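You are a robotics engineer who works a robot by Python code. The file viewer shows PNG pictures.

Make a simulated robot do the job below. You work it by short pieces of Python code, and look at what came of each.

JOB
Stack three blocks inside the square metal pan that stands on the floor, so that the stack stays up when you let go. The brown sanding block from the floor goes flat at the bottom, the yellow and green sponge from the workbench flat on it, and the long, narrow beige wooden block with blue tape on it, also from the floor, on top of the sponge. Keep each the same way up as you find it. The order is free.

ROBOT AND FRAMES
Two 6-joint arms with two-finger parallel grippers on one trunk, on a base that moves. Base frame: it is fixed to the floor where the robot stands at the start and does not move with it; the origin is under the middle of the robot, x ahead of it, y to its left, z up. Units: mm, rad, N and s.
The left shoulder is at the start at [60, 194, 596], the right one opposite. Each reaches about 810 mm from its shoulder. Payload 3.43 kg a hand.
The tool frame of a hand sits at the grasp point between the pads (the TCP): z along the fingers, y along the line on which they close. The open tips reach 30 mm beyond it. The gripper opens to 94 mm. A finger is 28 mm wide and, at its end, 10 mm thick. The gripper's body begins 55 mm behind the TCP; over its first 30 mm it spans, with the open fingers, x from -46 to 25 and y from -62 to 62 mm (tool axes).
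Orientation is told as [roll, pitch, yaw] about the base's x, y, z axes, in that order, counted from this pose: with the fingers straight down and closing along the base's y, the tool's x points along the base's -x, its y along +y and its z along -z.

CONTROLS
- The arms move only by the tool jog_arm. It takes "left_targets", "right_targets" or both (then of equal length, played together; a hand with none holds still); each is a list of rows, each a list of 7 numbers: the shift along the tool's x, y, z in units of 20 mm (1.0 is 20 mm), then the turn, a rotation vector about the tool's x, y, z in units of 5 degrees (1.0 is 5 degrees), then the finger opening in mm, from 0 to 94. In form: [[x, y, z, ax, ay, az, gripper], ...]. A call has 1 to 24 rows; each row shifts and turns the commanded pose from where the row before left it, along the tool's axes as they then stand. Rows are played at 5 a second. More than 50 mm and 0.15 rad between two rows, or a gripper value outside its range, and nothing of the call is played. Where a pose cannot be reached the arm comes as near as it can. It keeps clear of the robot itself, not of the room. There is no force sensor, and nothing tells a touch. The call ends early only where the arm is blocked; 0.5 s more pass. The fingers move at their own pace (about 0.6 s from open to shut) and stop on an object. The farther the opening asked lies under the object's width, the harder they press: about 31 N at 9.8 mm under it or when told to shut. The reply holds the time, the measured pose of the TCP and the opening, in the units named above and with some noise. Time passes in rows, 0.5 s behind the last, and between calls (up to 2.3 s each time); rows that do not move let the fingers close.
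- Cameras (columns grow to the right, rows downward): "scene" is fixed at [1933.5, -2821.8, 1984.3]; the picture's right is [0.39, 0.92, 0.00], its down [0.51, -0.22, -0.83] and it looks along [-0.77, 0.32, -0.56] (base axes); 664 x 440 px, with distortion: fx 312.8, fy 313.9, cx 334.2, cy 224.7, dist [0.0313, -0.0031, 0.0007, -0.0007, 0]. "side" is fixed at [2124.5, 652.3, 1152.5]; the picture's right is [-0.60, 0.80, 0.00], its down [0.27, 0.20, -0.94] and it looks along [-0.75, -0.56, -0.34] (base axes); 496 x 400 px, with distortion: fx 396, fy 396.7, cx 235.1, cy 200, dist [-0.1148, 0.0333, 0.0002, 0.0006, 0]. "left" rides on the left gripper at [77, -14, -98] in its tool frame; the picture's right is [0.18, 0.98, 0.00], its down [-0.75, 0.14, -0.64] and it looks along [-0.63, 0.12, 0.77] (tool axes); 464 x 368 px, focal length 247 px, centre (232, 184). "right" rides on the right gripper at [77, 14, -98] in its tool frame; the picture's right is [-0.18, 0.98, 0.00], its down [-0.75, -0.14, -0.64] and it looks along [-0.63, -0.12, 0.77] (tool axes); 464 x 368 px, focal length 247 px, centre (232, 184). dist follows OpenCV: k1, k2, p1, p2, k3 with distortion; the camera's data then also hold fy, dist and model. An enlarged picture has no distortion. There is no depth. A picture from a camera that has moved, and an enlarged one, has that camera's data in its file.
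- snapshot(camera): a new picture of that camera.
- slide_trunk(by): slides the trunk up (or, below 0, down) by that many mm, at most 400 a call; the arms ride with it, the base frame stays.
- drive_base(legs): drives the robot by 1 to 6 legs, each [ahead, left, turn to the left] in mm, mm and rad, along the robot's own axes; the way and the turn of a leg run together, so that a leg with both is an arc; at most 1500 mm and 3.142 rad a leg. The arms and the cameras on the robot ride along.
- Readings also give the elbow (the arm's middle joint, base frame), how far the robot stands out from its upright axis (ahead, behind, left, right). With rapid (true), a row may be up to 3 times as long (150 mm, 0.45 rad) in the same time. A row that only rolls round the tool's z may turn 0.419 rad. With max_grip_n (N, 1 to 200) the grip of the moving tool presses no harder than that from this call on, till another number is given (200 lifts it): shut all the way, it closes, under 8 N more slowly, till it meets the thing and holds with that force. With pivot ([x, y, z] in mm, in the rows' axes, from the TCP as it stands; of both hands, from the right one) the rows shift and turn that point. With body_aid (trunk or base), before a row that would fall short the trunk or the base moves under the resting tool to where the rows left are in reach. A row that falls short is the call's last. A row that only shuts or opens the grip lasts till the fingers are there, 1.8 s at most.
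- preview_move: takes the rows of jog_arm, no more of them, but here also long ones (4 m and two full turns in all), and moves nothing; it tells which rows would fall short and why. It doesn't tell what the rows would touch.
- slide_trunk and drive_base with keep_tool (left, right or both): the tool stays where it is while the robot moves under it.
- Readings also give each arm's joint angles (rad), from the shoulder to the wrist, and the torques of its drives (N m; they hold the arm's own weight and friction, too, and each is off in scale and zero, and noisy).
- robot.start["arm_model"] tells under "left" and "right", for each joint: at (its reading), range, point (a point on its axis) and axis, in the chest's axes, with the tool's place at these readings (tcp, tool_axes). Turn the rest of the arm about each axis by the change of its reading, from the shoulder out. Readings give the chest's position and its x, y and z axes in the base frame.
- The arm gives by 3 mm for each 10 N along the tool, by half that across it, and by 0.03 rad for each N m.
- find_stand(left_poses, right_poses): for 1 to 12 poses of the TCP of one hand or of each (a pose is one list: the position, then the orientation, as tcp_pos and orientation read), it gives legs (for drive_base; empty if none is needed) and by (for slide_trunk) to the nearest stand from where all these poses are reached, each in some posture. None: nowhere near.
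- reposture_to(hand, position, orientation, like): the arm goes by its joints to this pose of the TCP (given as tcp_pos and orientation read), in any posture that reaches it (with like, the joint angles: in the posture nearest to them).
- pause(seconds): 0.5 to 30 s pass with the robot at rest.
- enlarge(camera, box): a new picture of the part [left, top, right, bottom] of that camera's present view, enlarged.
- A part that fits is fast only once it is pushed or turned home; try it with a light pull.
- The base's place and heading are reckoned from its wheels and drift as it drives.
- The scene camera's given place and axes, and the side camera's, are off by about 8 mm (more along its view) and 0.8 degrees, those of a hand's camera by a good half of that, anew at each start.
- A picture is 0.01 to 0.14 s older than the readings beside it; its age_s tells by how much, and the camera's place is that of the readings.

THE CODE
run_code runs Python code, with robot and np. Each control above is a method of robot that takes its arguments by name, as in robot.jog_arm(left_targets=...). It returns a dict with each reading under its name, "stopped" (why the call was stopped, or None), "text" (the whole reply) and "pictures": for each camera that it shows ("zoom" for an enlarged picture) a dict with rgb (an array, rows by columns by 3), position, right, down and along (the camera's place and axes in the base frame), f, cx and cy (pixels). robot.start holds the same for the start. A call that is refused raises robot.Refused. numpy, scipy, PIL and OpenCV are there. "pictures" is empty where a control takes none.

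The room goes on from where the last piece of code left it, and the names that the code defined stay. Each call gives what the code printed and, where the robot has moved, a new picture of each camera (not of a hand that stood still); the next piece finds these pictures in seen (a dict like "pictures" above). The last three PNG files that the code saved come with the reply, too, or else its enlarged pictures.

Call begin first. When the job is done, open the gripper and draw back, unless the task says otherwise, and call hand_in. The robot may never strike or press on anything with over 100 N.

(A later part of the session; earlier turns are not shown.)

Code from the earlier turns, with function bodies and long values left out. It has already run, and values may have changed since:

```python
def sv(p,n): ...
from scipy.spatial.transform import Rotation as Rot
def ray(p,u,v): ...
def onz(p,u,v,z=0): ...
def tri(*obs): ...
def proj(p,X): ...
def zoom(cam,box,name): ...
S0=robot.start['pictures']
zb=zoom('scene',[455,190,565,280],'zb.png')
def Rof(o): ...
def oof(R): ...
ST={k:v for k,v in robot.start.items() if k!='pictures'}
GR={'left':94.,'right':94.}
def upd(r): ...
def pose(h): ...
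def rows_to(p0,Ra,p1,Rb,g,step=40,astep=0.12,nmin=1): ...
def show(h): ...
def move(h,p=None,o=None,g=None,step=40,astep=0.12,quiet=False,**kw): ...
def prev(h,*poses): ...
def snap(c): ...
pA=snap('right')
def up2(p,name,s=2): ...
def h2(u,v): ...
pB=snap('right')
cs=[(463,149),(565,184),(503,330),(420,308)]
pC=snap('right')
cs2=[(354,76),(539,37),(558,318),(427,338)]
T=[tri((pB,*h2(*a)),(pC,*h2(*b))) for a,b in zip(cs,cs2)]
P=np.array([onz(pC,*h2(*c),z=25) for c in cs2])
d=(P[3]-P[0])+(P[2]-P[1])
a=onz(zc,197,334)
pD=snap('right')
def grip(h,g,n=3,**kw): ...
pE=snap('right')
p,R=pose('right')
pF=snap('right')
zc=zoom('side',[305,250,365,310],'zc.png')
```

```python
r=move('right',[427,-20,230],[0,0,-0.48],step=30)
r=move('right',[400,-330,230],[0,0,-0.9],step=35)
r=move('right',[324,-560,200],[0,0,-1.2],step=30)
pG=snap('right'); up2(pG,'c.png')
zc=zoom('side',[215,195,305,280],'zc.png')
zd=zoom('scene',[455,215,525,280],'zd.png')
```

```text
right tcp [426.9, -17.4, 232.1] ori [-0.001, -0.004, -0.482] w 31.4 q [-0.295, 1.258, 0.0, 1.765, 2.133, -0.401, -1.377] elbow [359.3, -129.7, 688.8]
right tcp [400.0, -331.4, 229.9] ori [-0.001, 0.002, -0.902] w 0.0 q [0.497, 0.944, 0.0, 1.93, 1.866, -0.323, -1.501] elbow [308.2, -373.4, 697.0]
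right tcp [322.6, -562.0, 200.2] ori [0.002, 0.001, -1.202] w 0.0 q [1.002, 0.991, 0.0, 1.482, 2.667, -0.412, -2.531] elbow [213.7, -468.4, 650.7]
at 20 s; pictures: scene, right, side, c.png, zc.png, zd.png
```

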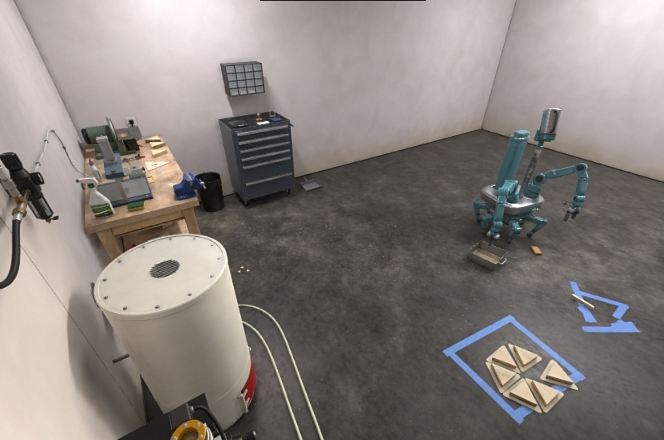

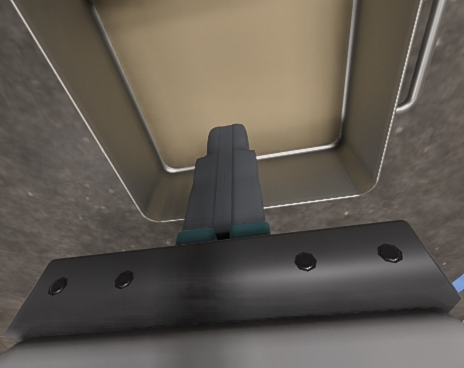

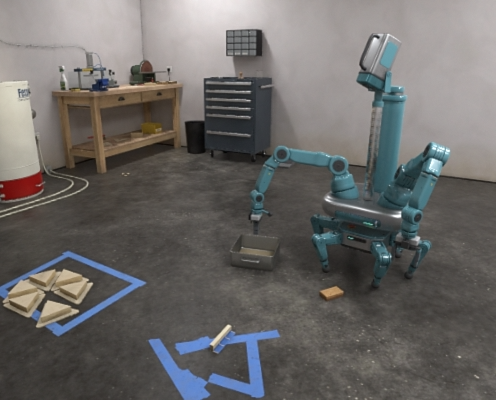

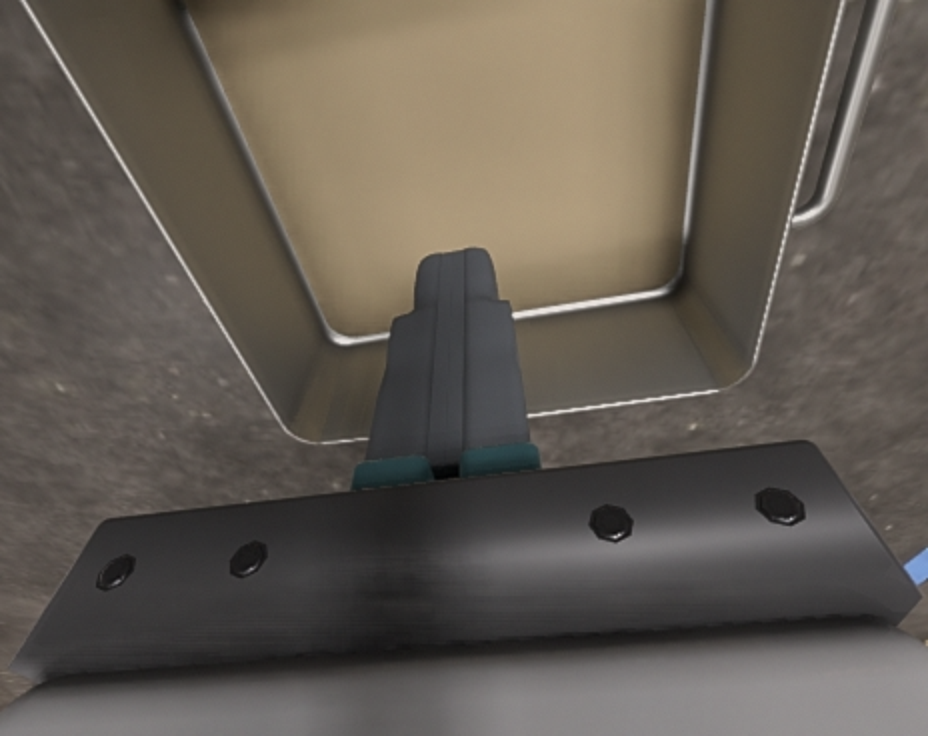

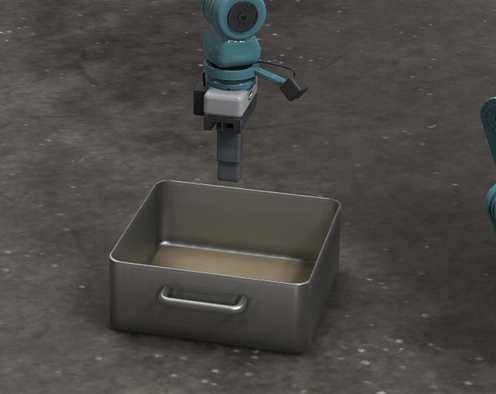

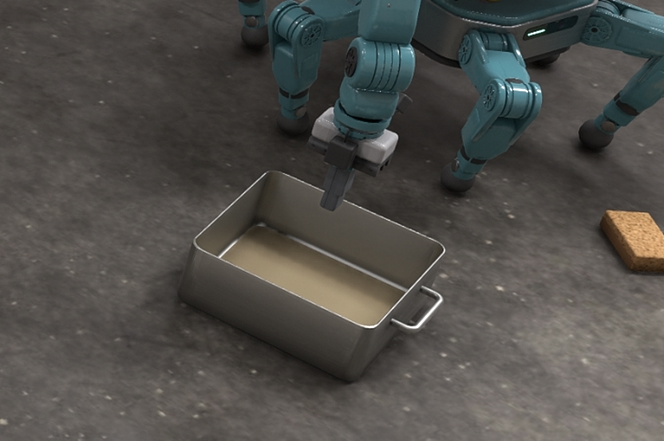

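```python
r=grip('right',94,3,max_grip_n=200)
r=move('right',[400,-330,230],[0,0,-0.9],step=45)
r=move('right',[400,0,150],[0,0,-0.48],step=45)
pH=snap('right'); up2(pH,'c.png')
zc=zoom('side',[305,260,365,310],'zc.png')
zd=zoom('scene',[515,235,560,265],'zd.png')
```

```text
right tcp [324.0, -562.0, 200.0] ori [0.002, 0.001, -1.2] w 93.5 q [1.0, 0.99, 0.0, 1.484, 2.663, -0.412, -2.527] elbow [213.7, -468.4, 650.7]
right tcp [398.9, -327.1, 230.8] ori [-0.004, -0.004, -0.903] w 93.5 q [0.485, 0.948, 0.0, 1.946, 1.801, -0.321, -1.422] elbow [308.7, -371.2, 698.9]
right tcp [398.0, 0.4, 145.7] ori [0.003, 0.004, -0.48] w 93.5 q [-0.281, 1.51, 0.0, 1.641, 1.838, -0.344, -1.077] elbow [368.4, -104.7, 611.6]
  !! off by 4.8 0.005
time_s: 25.1
left_tcp_pos: [402.8, 311.6, 317.7]
left_orientation: [0.0, 0.0, 0.0]
left_gripper_width: 94.2
left_joint angles: [0.377, 0.703, 0.0, 2.061, -0.949, 0.403, 0.511]
left_joint torques: [-4.07, -14.18, -0.22, -1.69, 0.0, -0.02, -0.49]
left_elbow: [277.5, 349.2, 772.4]
right_tcp_pos: [398.0, 0.4, 145.7]
right_orientation: [0.003, 0.004, -0.48]
right_gripper_width: 93.5
right_joint angles: [-0.281, 1.51, 0.0, 1.641, 1.838, -0.344, -1.077]
right_joint torques: [-4.09, -14.15, -0.34, -1.09, 0.01, 0.22, 0.02]
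right_elbow: [368.4, -104.7, 611.6]
right joints allow a turn about the tool's z
at 25 s; pictures: scene, right, side, c.png, zc.png, zd.png
```

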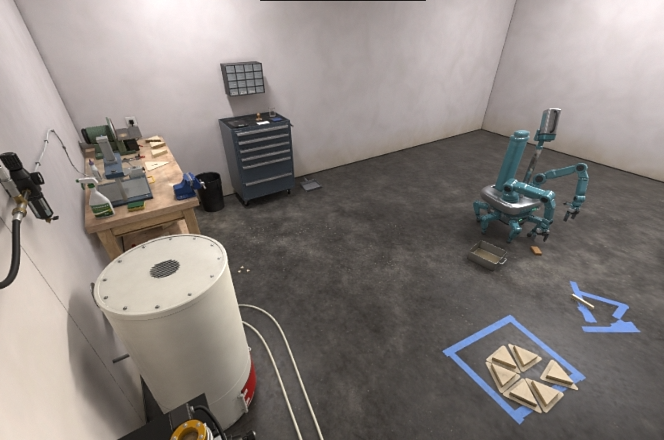

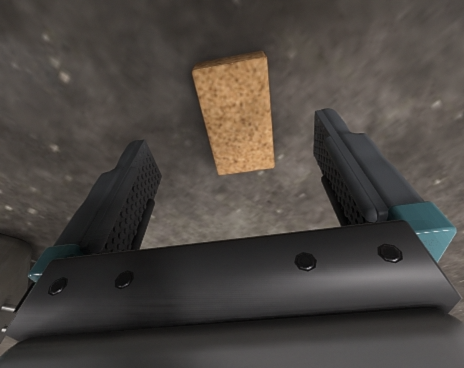

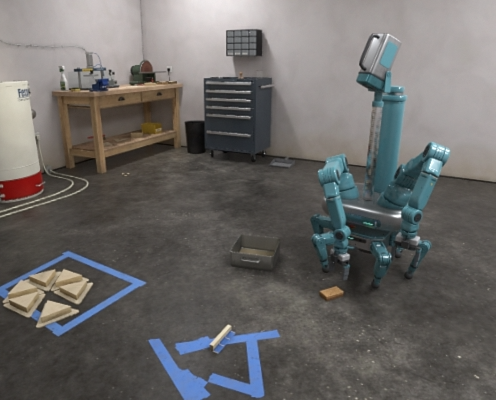

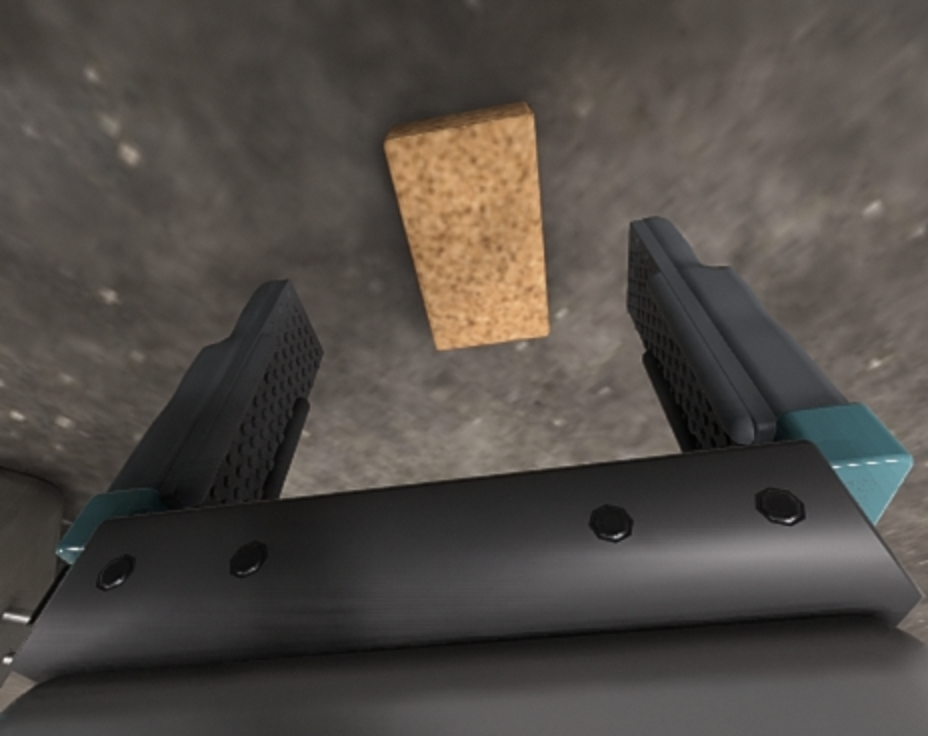

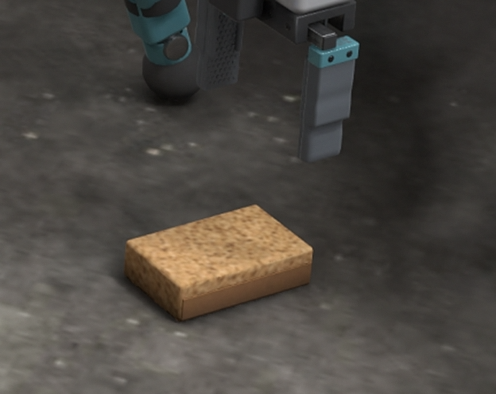

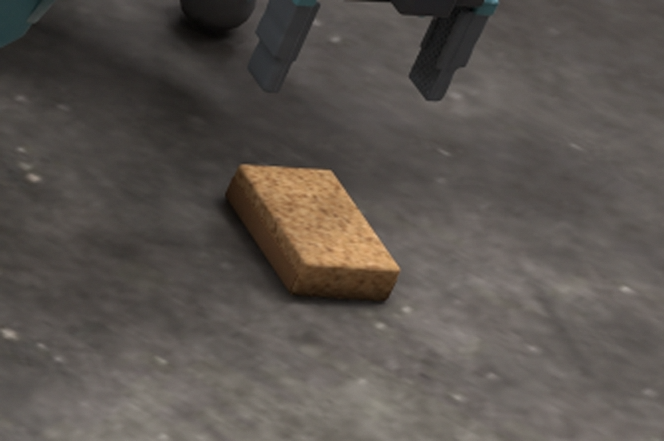

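```python
def rows_to(p0,Ra,p1,Rb,g,step=40,astep=0.12,nmin=1,ease=True):
    rv=Rot.from_matrix(Ra.T@Rb).as_rotvec()
    n=int(max(nmin,np.ceil(np.linalg.norm(p1-p0)/step),np.ceil(np.linalg.norm(rv)/astep)))
    w=np.ones(n)
    if ease: w=np.array([0.33,0.67]+[1]*max(n-2,0)+[0.67,0.33]) if n>=2 else np.array([.5,.5])
    w=w/w.sum()
    rows=[];R=Ra.copy()
    for f in w:
        d=R.T@((p1-p0)*f)
        rows.append([*(d/20),*(np.degrees(rv*f)/5),g])
        R=R@Rot.from_rotvec(rv*f).as_matrix()
    if ease: rows.append([0,0,0,0,0,0,g])
    return [[float(x) for x in r] for r in rows]
def prev(h,*poses):
    p0,Ra=pose(h); rows=[]
    for p,o in poses:
        Rb=np.array(o) if np.ndim(o)==2 else Rof(o); p=np.array(p,float)
        rows+=rows_to(p0,Ra,p,Rb,GR[h],step=150,astep=0.5,ease=False); p0,Ra=p,Rb
    r=robot.preview_move(**{h+'_targets':rows}); print(r['text']); return r
P=np.array([onz(pH,*h2(*c),z=25) for c in [(384,138),(534,109),(550,335),(437,350)]]); print(P,P.mean(0),np.linalg.norm(P-np.roll(P,1,0),axis=1))
d=(P[3]-P[0])+(P[2]-P[1]); yaw=np.arctan2(d[1],d[0]); print(yaw)
c=P.mean(0)+Rof([0,0,yaw])@np.array([0,2.,0])
upd(robot.pause(seconds=0.5))
r=move('right',[c[0],c[1],70],[0,0,yaw],step=25)
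r=move('right',[c[0],c[1],33],[0,0,yaw],step=12)
pD=snap('right'); up2(pD,'c.png')
r=grip('right',0,5,max_grip_n=200)
GRASP_SAND=pose('right')
p,R=pose('right')
r=move('right',p+[0,0,25],step=10)
upd(robot.pause(seconds=2)); show('right')
pF=snap('right'); up2(pF,'d.png')
zc=zoom('side',[305,260,365,310],'zc.png')
```

```text
[[361.452 -15.124  25.   ]
 [390.651  39.776  25.   ]
 [489.837 -14.147  25.   ]
 [459.743 -69.207  25.   ]] [425.421 -14.675  25.   ] [112.188  62.181 112.896  62.747]
-0.500482553255836
right tcp [426.3, -15.7, 73.2] ori [-0.005, 0.0, -0.5] w 93.5 q [-0.162, 1.728, 0.0, 1.314, 1.988, -0.384, -1.344] elbow [364.6, -119.4, 532.9]
  !! off by 4.2 0.005
time_s: 27.2
left_tcp_pos: [402.7, 311.9, 317.6]
left_orientation: [0.0, 0.0, 0.0]
left_gripper_width: 94.2
left_joint angles: [0.377, 0.703, 0.0, 2.061, -0.949, 0.403, 0.511]
left_joint torques: [-4.36, -14.55, -0.3, -1.52, 0.01, 0.04, -0.47]
left_elbow: [277.5, 349.2, 772.4]
right_tcp_pos: [426.3, -15.7, 73.2]
right_orientation: [-0.005, 0.0, -0.5]
right_gripper_width: 93.5
right_joint angles: [-0.162, 1.728, 0.0, 1.314, 1.988, -0.384, -1.344]
right_joint torques: [-4.66, -13.64, -0.19, -1.55, 0.01, 0.25, 0.0]
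right_elbow: [364.6, -119.4, 532.9]
right joints allow a turn about the tool's z o
right tcp [427.0, -11.0, 32.8] ori [-0.003, -0.001, -0.5] w 93.5 q [-0.134, 1.866, 0.0, 1.127, 2.065, -0.401, -1.457] elbow [350.8, -116.1, 488.7]
right tcp [427.0, -11.0, 32.7] ori [-0.003, -0.001, -0.5] w 64.9 q [-0.134, 1.866, 0.0, 1.127, 2.065, -0.4, -1.457] elbow [350.8, -116.1, 488.7]
right tcp [428.3, -11.8, 58.4] ori [-0.003, -0.001, -0.5] w 64.9 q [-0.155, 1.78, 0.0, 1.243, 2.018, -0.389, -1.384] elbow [361.5, -119.1, 518.6]
right tcp [428.2, -11.7, 58.1] ori [-0.003, -0.001, -0.5] w 64.9 q [-0.155, 1.782, 0.0, 1.241, 2.019, -0.389, -1.386] elbow [364.4, -114.6, 516.6]
at 34 s; pictures: scene, right, side, c.png, d.png, zc.png
```

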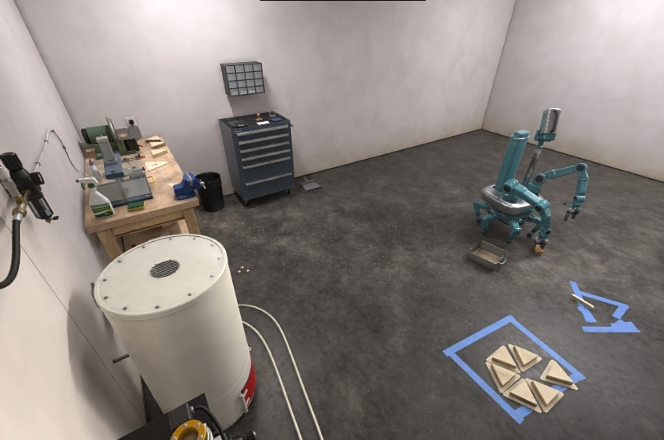

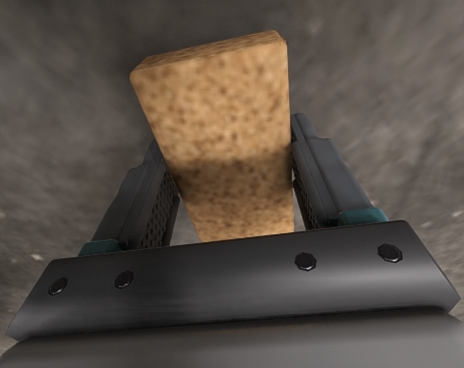

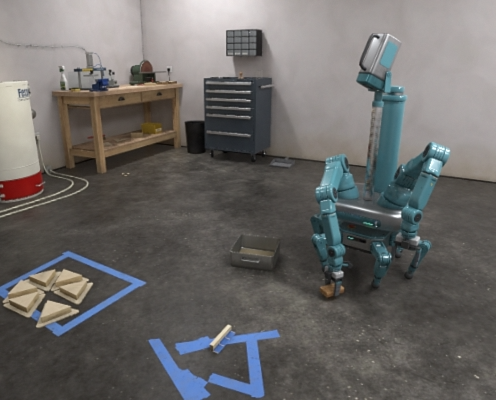

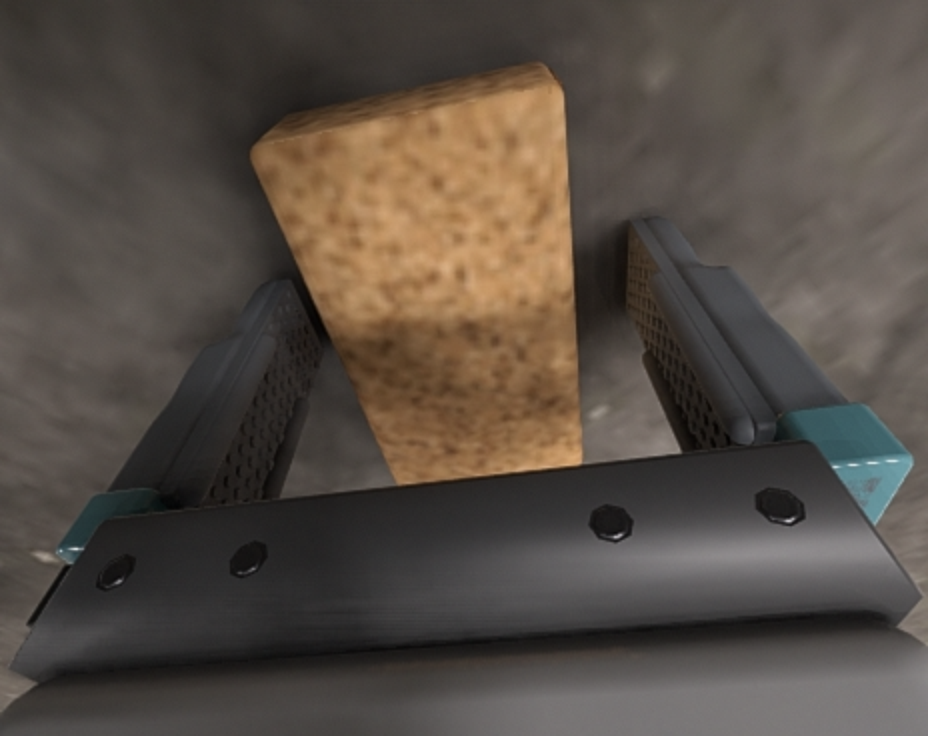

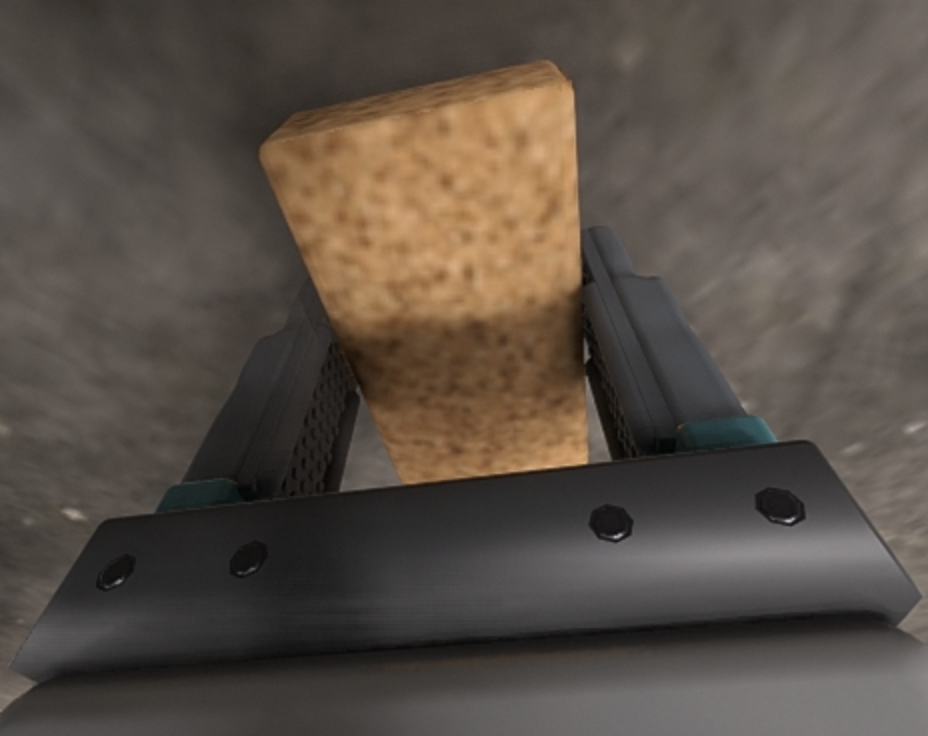

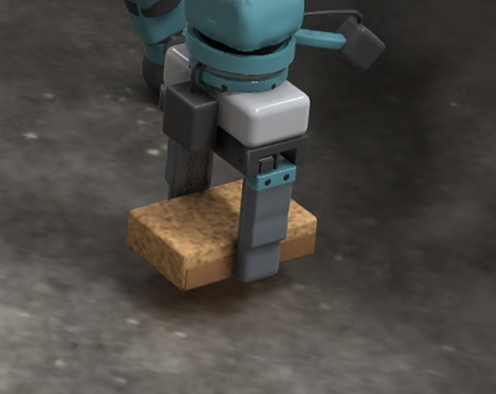

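```python
def move(h,p=None,o=None,g=None,step=40,astep=0.12,quiet=False,**kw):
    p0,Ra=pose(h)
    p1=p0 if p is None else np.array(p,float)
    Rb=Ra if o is None else (np.array(o) if np.ndim(o)==2 else Rof(o))
    if g is not None: GR[h]=float(g)
    rows=rows_to(p0,Ra,p1,Rb,GR[h],step,astep)
    for i in range(0,len(rows),24):
        r=upd(robot.jog_arm(**{h+'_targets':rows[i:i+24]},**kw))
        if r.get('stopped'): break
    pe,Re=pose(h)
    e=np.linalg.norm(pe-p1); ae=np.linalg.norm(Rot.from_matrix(Re.T@Rb).as_rotvec())
    if not quiet: show(h)
    if e>4 or ae>0.03: print('  !! off by',round(e,1),round(ae,3))
    return r
def cork_top(p):
    a=p['rgb'].astype(int); m=(a[...,0]-a[...,2]>45)&(a[...,0]>110)
    m[:,:100]=False; m[:,330:]=False
    return int(m.sum()), np.argwhere(m).mean(0)
print(cork_top(pF))
for tgt,o in [([430,-130,70],[0,0,-0.6]),([440,-250,90],[0,0,-0.75]),([440,-270,170],[0,0,-0.8])]:
    r=move('right',tgt,o,step=15)
    q=snap('right'); print(cork_top(q))
    if abs(ST['right_gripper_width']-64.9)>1.5: print('width changed'); break
up2(q,'c.png')
```

```text
(20000, array([123.041, 224.523]))
right tcp [429.5, -128.6, 69.0] ori [0.003, 0.0, -0.599] w 64.9 q [0.134, 1.602, 0.0, 1.47, 1.625, -0.344, -1.173] elbow [376.0, -218.0, 537.6]
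(20569, array([122.985, 223.249]))
right tcp [438.7, -251.4, 90.1] ori [0.002, -0.001, -0.749] w 64.9 q [0.393, 1.442, 0.0, 1.499, 1.752, -0.326, -1.429] elbow [355.9, -311.6, 557.3]
(23821, array([128.298, 223.116]))
right tcp [441.3, -271.1, 169.7] ori [-0.004, 0.001, -0.803] w 64.9 q [0.367, 1.196, 0.0, 1.709, 1.883, -0.347, -1.485] elbow [351.2, -325.4, 636.2]
(24726, array([130.245, 222.767]))
at 40 s; pictures: scene, right, side, c.png
```

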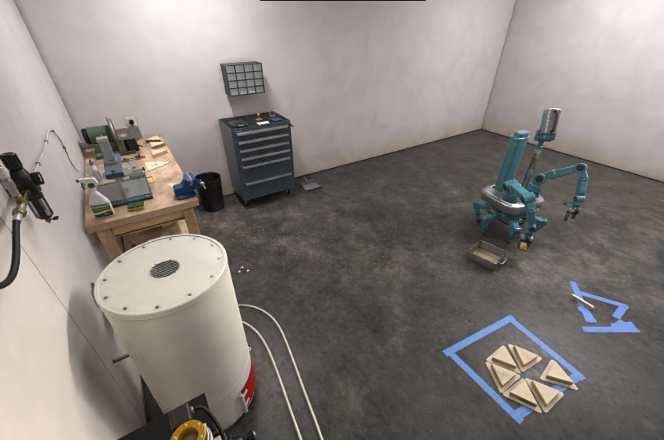

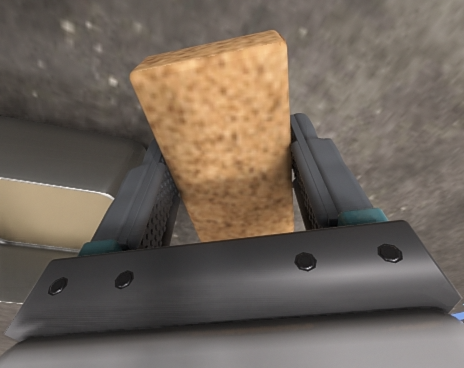

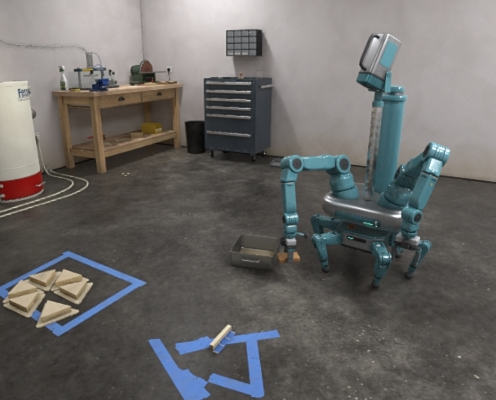

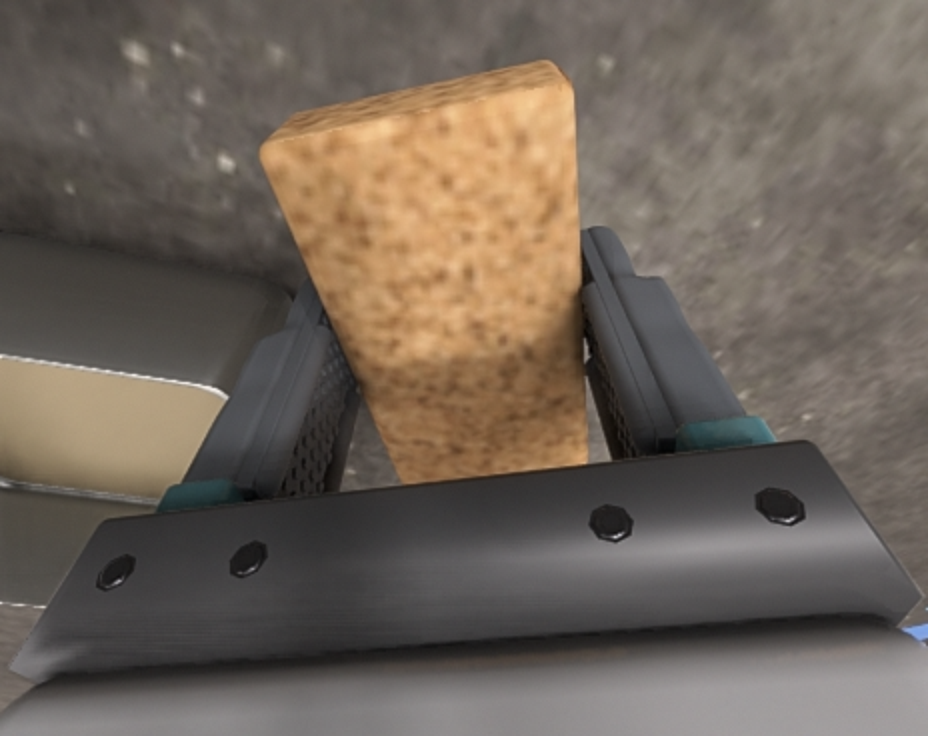

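```python
ex=np.array([np.cos(0.37),np.sin(0.37),0]); ey=np.array([-np.sin(0.37),np.cos(0.37),0])
for uv in [(22,0),(280,420),(842,0),(756,360),(330,443),(715,391)]:
    X=onz(pG,*h2(*uv),z=95); print(X,X@ex,X@ey)
for uv in [(190,131),(530,59)]:
    X=onz(pA,*h2(*uv),z=95); print(X,X@ex,X@ey)
print('bottom corners',tri((pA,*h2(331,356)),(pG,*h2(337,342))),tri((pA,*h2(550,323)),(pG,*h2(678,287))))
r=move('right',[324,-560,170],[0,0,-1.2],step=18)
if abs(ST['right_gripper_width']-64.9)<1.5:
    r=move('right',[324,-560,55],[0,0,-1.2],step=15)
q=snap('right'); up2(q,'c.png'); print(ST['right_joint torques'])
zc=zoom('side',[215,195,305,280],'zc.png')
zd=zoom('scene',[460,228,520,275],'zd.png')
```

```text
[ 168.668 -523.463   95.   ] -32.03811557922555 -549.0317611466079
[ 241.843 -709.784   95.   ] -31.192106652783536 -749.2051213102266
[ 433.406 -473.773   95.   ] 232.75236087461371 -598.4374172509599
[ 490.303 -617.902   95.   ] 233.6805139682924 -753.3879500061845
[ 270.76  -724.766   95.   ] -9.64986342742236 -773.6301186395357
[ 480.198 -642.259   95.   ] 215.4508467572606 -772.4426565322258
[ 182.79  -476.314   95.   ] -1.8219395162223577 -510.1800505654296
[ 381.817 -399.119   95.   ] 211.65121946128664 -510.1803618630656
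bottom corners (array([ 257.963, -710.594,   13.261]), [1.0, 1.0]) (array([ 470.202, -617.157,   26.791]), [0.5, 0.5])
right tcp [324.0, -560.2, 169.5] ori [0.005, 0.002, -1.194] w 64.8 q [1.009, 1.075, 0.0, 1.414, 2.656, -0.394, -2.531] elbow [219.5, -474.7, 622.8]
right tcp [323.0, -557.8, 57.3] ori [-0.003, -0.004, -1.2] w 64.8 q [1.045, 1.44, 0.0, 1.012, 2.69, -0.417, -2.597] elbow [218.7, -455.9, 505.2]
[-2.51, -14.52, -0.15, -3.11, 0.07, 0.18, -0.09]
at 47 s; pictures: scene, right, side, c.png, zc.png, zd.png
```

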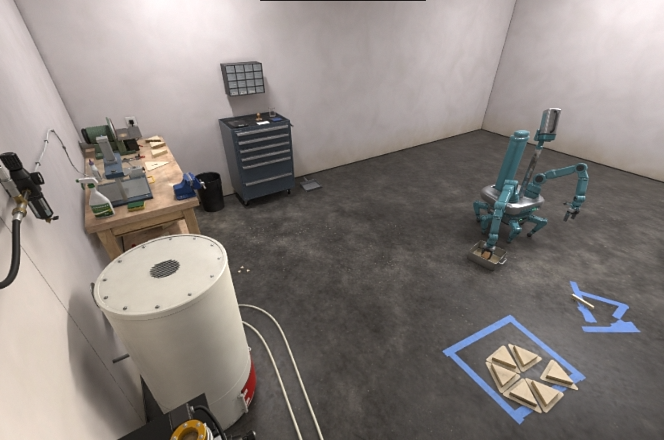

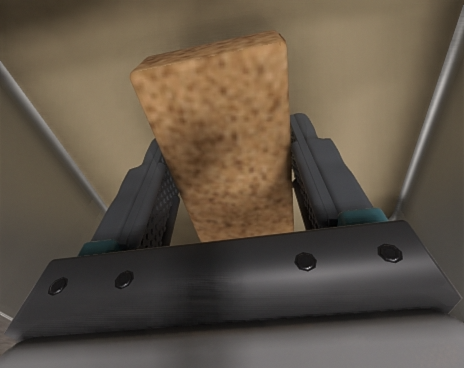

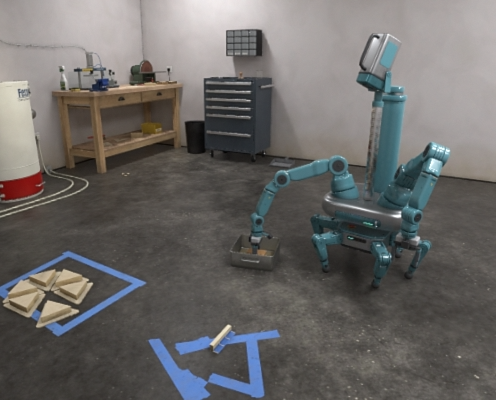

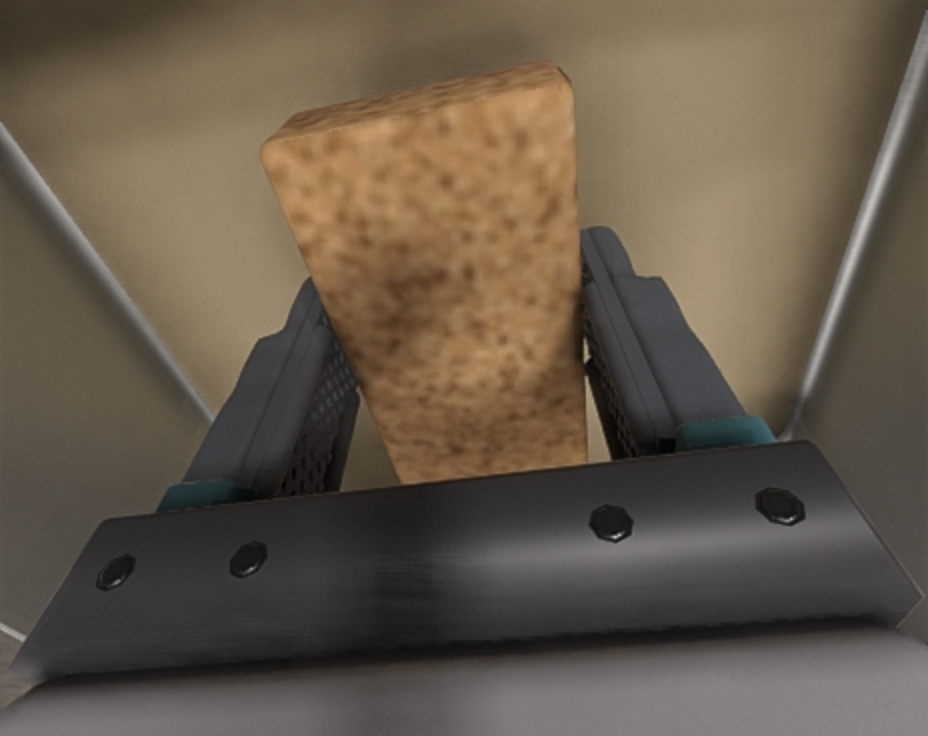

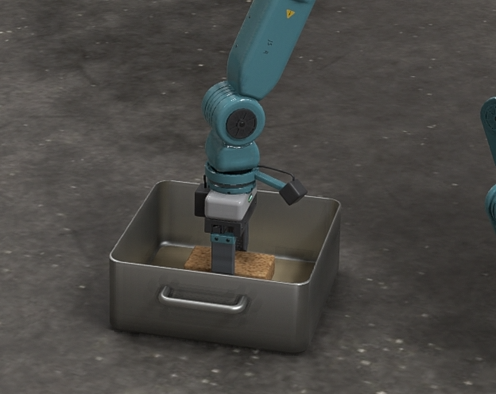

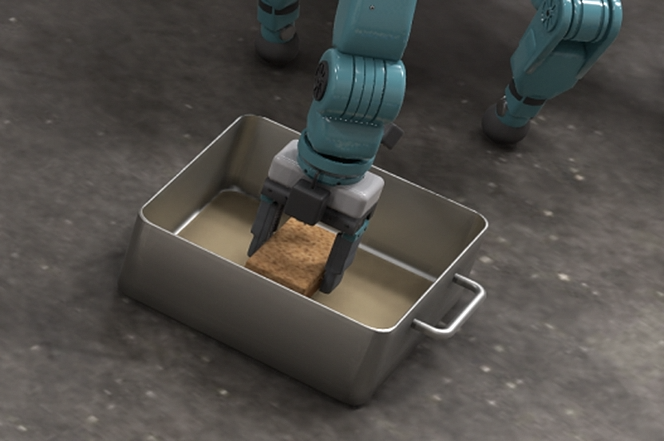

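```python
def stepz(h,dz):
    p,R=pose(h); d=R.T@np.array([0,0,dz])/20
    r=upd(robot.jog_arm(**{h+'_targets':[[*map(float,d),0,0,0,GR[h]],[0,0,0,0,0,0,GR[h]]]}))
    print(dz,ST[h+'_tcp_pos'],ST[h+'_orientation'],ST[h+'_gripper_width'],ST[h+'_joint torques'])
    return r
for dz in (-6,-4,-3,-3,-3,-2):
    z0=ST['right_tcp_pos'][2]; t0=ST['right_joint torques'][1]
    stepz('right',dz)
    if ST['right_joint torques'][1]-t0>2.0: print('touch?'); break
q=snap('right'); up2(q,'c.png')
zd=zoom('scene',[470,238,510,268],'zd.png')
```

```text
-6 [323.1, -559.8, 51.8] [-0.003, -0.004, -1.2] 64.8 [-2.81, -14.61, -0.13, -3.07, 0.07, 0.13, -0.02]
-4 [323.6, -559.4, 47.3] [-0.003, -0.004, -1.2] 64.8 [-2.65, -15.05, -0.16, -3.08, 0.09, 0.13, -0.03]
-3 [322.9, -558.6, 43.6] [-0.004, -0.003, -1.203] 64.8 [-2.61, -14.79, -0.24, -3.02, 0.05, 0.12, -0.03]
-3 [324.3, -560.0, 40.2] [-0.005, -0.002, -1.203] 64.8 [-3.15, -14.84, -0.28, -2.99, -0.05, 0.22, 0.01]
-3 [323.3, -559.3, 37.8] [-0.003, -0.002, -1.203] 64.8 [-2.55, -15.16, -0.29, -2.95, -0.03, 0.21, 0.01]
-2 [323.4, -559.5, 37.3] [-0.003, -0.002, -1.2] 64.8 [-2.52, -13.72, -0.3, -2.31, -0.01, 0.28, 0.05]
at 51 s; pictures: scene, right, side, c.png, zd.png
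```

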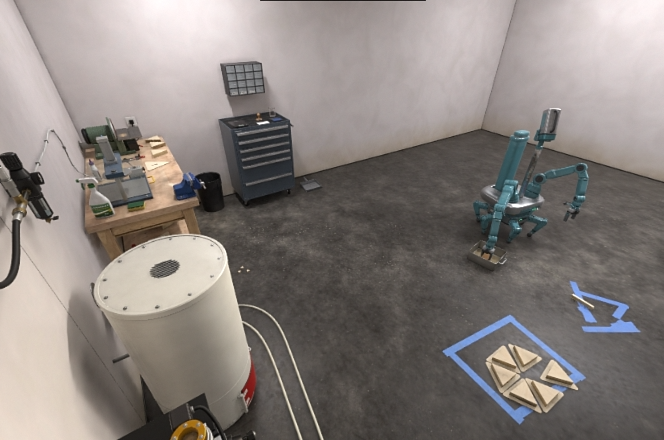

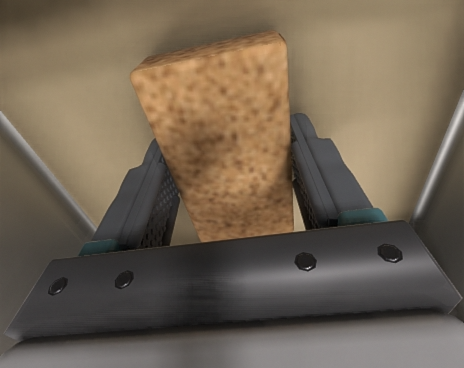

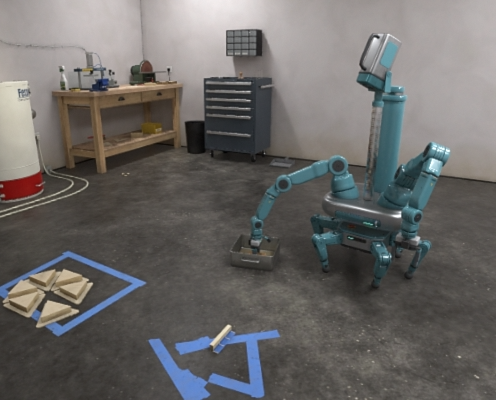

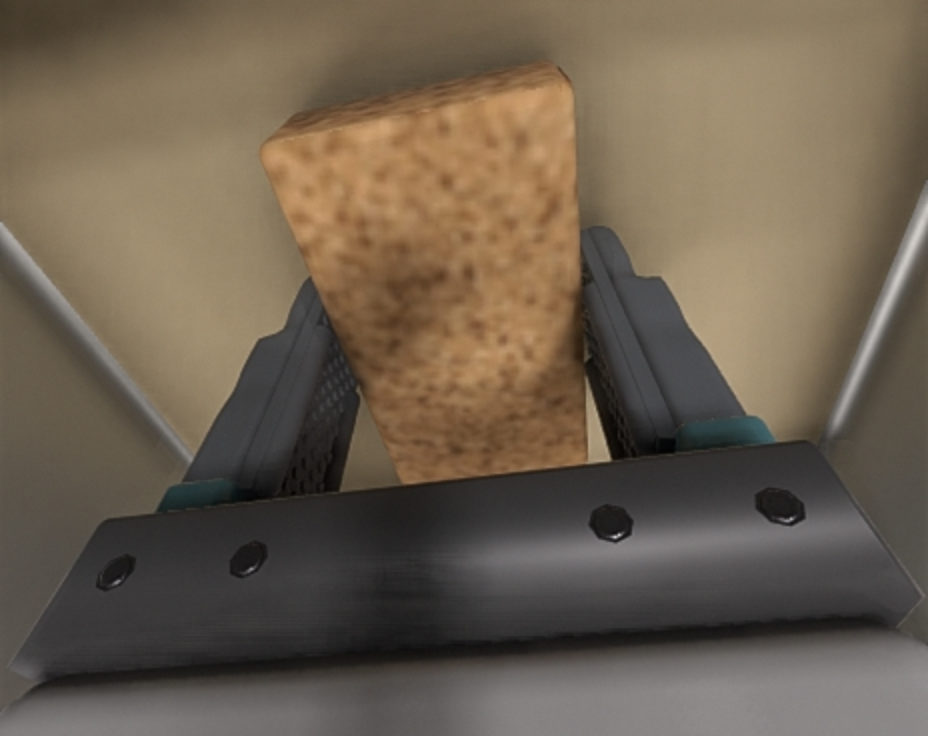

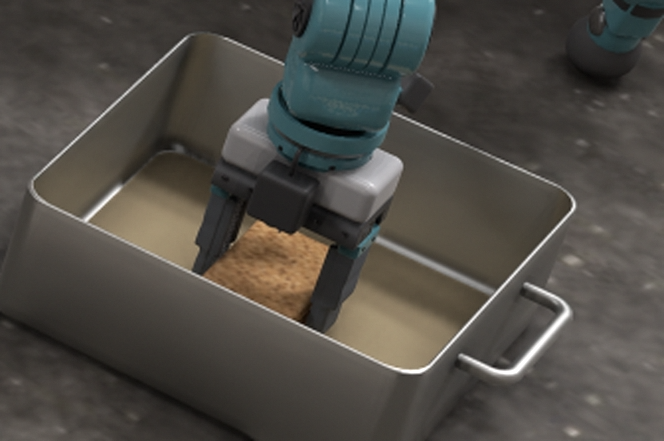

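```python
r=grip('right',72,2); r=grip('right',90,2)
p,R=pose('right'); PLACE_SAND=(p,R)
r=move('right',p+[0,0,100],step=20)
qS1=snap('right'); up2(qS1,'c.png')
r=move('right',[350,-440,300],[0,0,-1.2],g=94,step=30)
qS2=snap('right'); up2(qS2,'d.png')
zd=zoom('scene',[460,228,520,275],'zd.png')
```

```text
right tcp [322.8, -558.9, 34.3] ori [-0.003, -0.002, -1.2] w 72.1 q [1.054, 1.538, 0.0, 0.867, 2.744, -0.459, -2.66] elbow [217.8, -447.0, 479.2]
right tcp [322.9, -559.0, 34.3] ori [-0.003, -0.002, -1.2] w 89.9 q [1.054, 1.538, 0.0, 0.867, 2.742, -0.459, -2.66] elbow [217.8, -447.0, 479.2]
right tcp [323.4, -558.6, 135.5] ori [-0.003, -0.002, -1.2] w 89.9 q [1.019, 1.178, 0.0, 1.323, 2.63, -0.382, -2.508] elbow [223.8, -472.6, 586.5]
right tcp [351.2, -440.2, 299.6] ori [-0.003, -0.002, -1.2] w 94.0 q [0.73, 0.668, 0.0, 1.97, 2.34, -0.368, -1.936] elbow [227.6, -413.3, 760.2]
at 56 s; pictures: scene, right, side, c.png, d.png, zd.png
```

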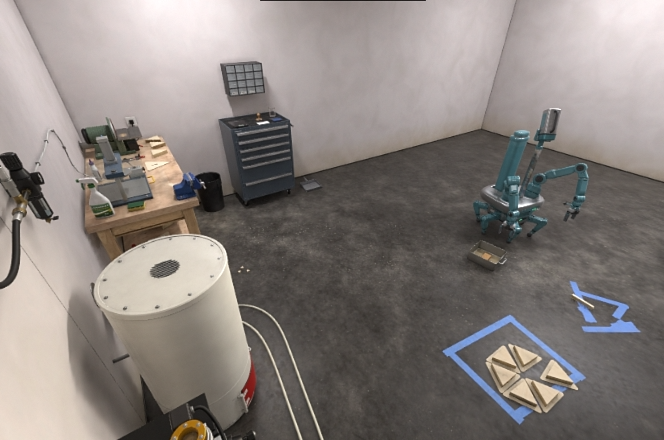

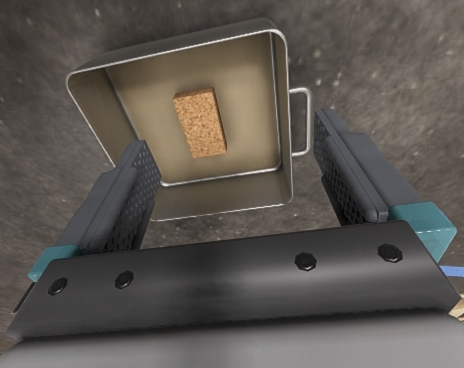

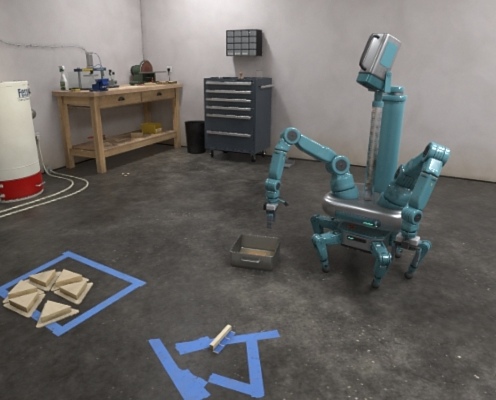

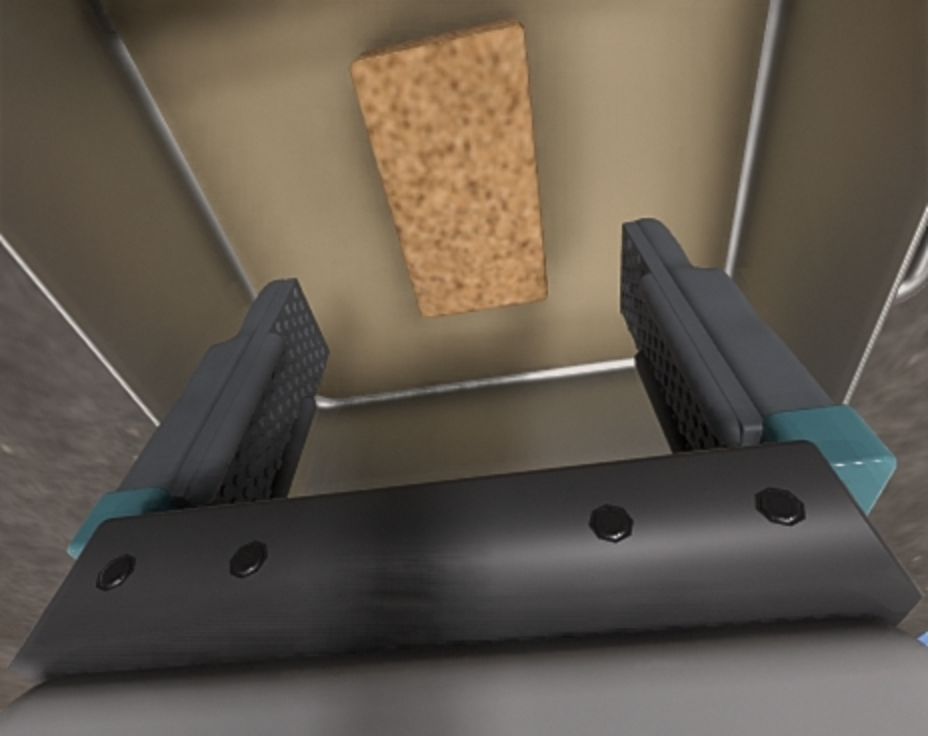

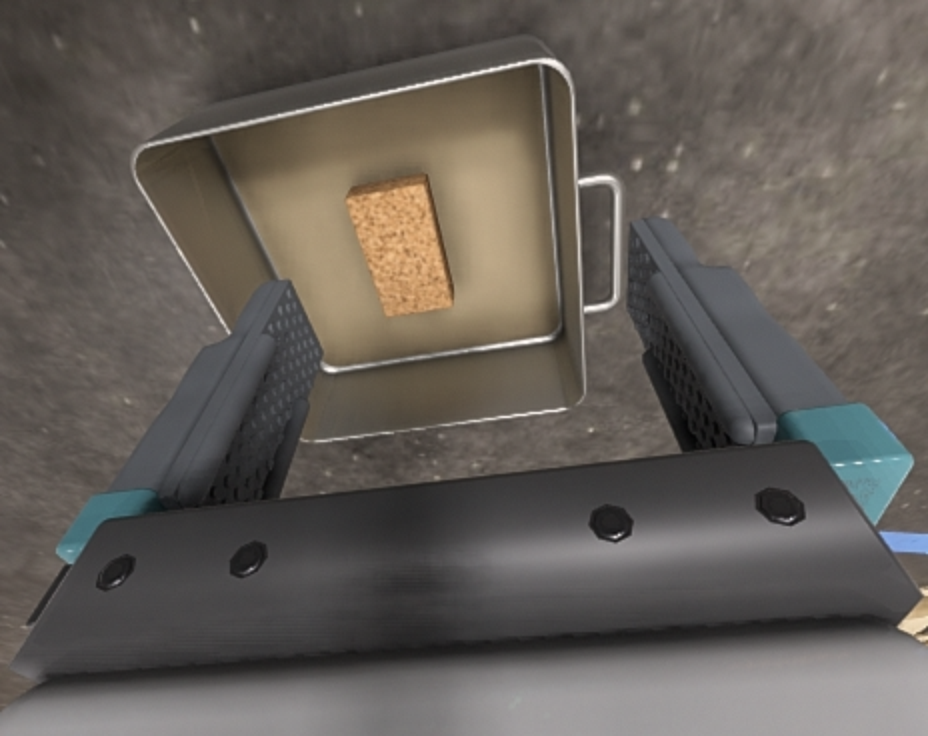

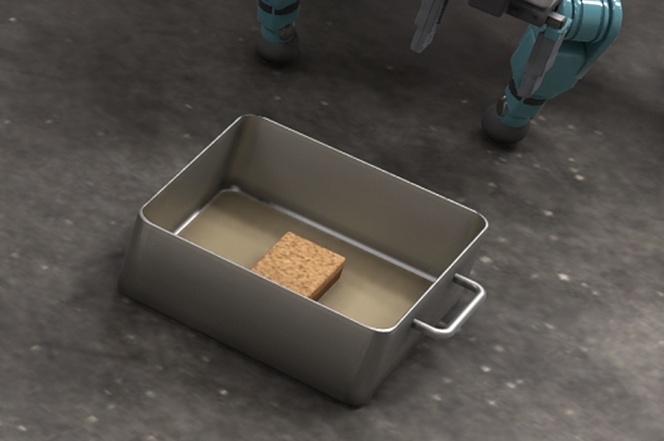

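```python
print('feet',[onz(zb,*p,z=25).round() for p in [(328,249),(427,218),(208,207),(181,146)]])
sd=S0['side']
print('feet side',[onz(sd,*p,z=20).round() for p in [(325,268),(376,284),(409,275)]])
print(ST['stands out'],ST['robot x, y, heading'])
ze=zoom('side',[95,155,155,195],'ze.png')
zf=zoom('scene',[215,245,295,335],'zf.png')
zg=zoom('side',[295,190,445,300],'zg.png')
```

```text
feet [array([ 214., -140.,   25.]), array([213., 150.,  25.]), array([  -3., -258.,   25.]), array([-217., -131.,   25.])]
feet side [array([ 213., -131.,   20.]), array([213., 169.,  20.]), array([  9., 294.,  20.])]
[457.0, 314.0, 418.0, 502.0] [-1.2, -3.5, -0.001]
at 56 s; pictures: ze.png, zf.png, zg.png
```

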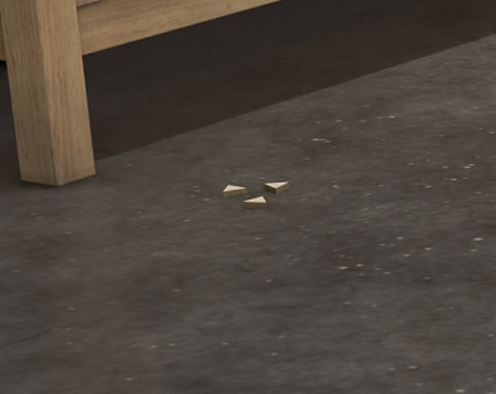

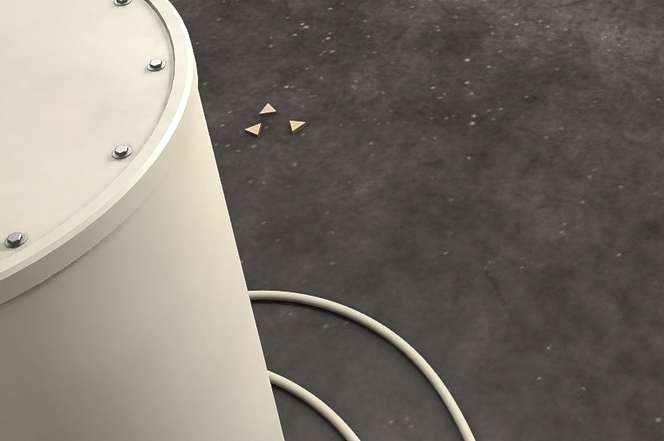

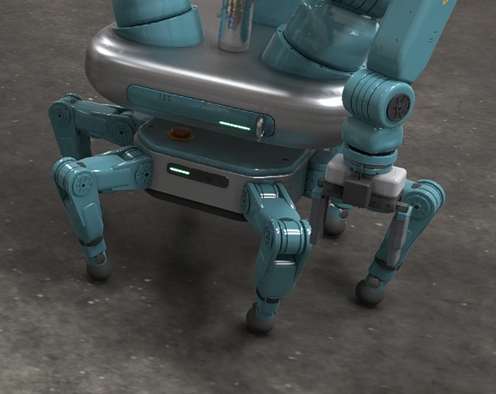

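```python
r=move('right',[370,-300,380],[0,0,0],step=35)
r=upd(robot.drive_base(legs=[[-350,0,0],[0,0,-np.pi/2]])); print(r['text'])
r=upd(robot.drive_base(legs=[[1000,0,0],[1000,0,0]])); print(r['text'])
```

```text
right tcp [370.9, -301.0, 380.4] ori [-0.003, -0.003, -0.005] w 94.0 q [0.321, 0.473, 0.0, 2.236, 2.3, -0.454, -2.691] elbow [225.9, -339.4, 829.5]
time_s: 74.5
left_tcp_pos: [-53.3, -410.8, 316.1]
left_orientation: [0.0, 0.0, -1.601]
left_gripper_width: 94.2
left_joint angles: [0.375, 0.703, 0.0, 2.061, -0.949, 0.403, 0.511]
left_joint torques: [-4.33, -14.45, -0.39, -1.4, 0.02, 0.04, -0.47]
left_elbow: [-12.4, -286.3, 774.3]
right_tcp_pos: [-665.2, -360.0, 380.3]
right_orientation: [0.003, -0.001, -1.605]
right_gripper_width: 94.0
right_joint angles: [0.325, 0.475, 0.0, 2.231, 2.318, -0.452, -2.712]
right_joint torques: [-3.17, -10.18, -0.31, -2.37, 0.06, 0.14, -0.01]
right_elbow: [-696.5, -217.4, 828.2]
trunk travel left (down, up): [-25.0, 565.0]
robot x, y, heading: [-354.5, 0.5, -1.602]
stands out: [457.0, 327.0, 418.0, 406.0]
chest position: [-352.8, 1.4, 595.8]
chest axes: [[-0.0308, -0.9995, 0.0], [0.9995, -0.0308, 0.0], [0.0, 0.0, 1.0]]
time_s: 100.2
left_tcp_pos: [-66.0, -2445.0, 317.2]
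left_orientation: [0.002, 0.0, -1.571]
left_gripper_width: 94.2
left_joint angles: [0.375, 0.703, 0.0, 2.061, -0.949, 0.403, 0.511]
left_joint torques: [-4.4, -14.5, -0.39, -1.63, 0.04, 0.06, -0.49]
left_elbow: [-26.9, -2318.4, 775.8]
right_tcp_pos: [-678.5, -2411.2, 379.2]
right_orientation: [0.003, -0.003, -1.574]
right_gripper_width: 94.0
right_joint angles: [0.326, 0.475, 0.0, 2.231, 2.318, -0.452, -2.712]
right_joint torques: [-3.2, -10.15, -0.27, -2.37, 0.1, 0.13, -0.04]
right_elbow: [-717.4, -2267.4, 829.2]
trunk travel left (down, up): [-25.0, 565.0]
robot x, y, heading: [-380.3, -2040.5, -1.572]
stands out: [457.0, 318.0, 418.0, 406.0]
chest position: [-378.7, -2040.4, 595.4]
chest axes: [[-0.0007, -1.0, -0.0006], [1.0, -0.0007, 0.0], [0.0, -0.0006, 1.0]]
at 100 s; pictures: scene, right, left, side
```

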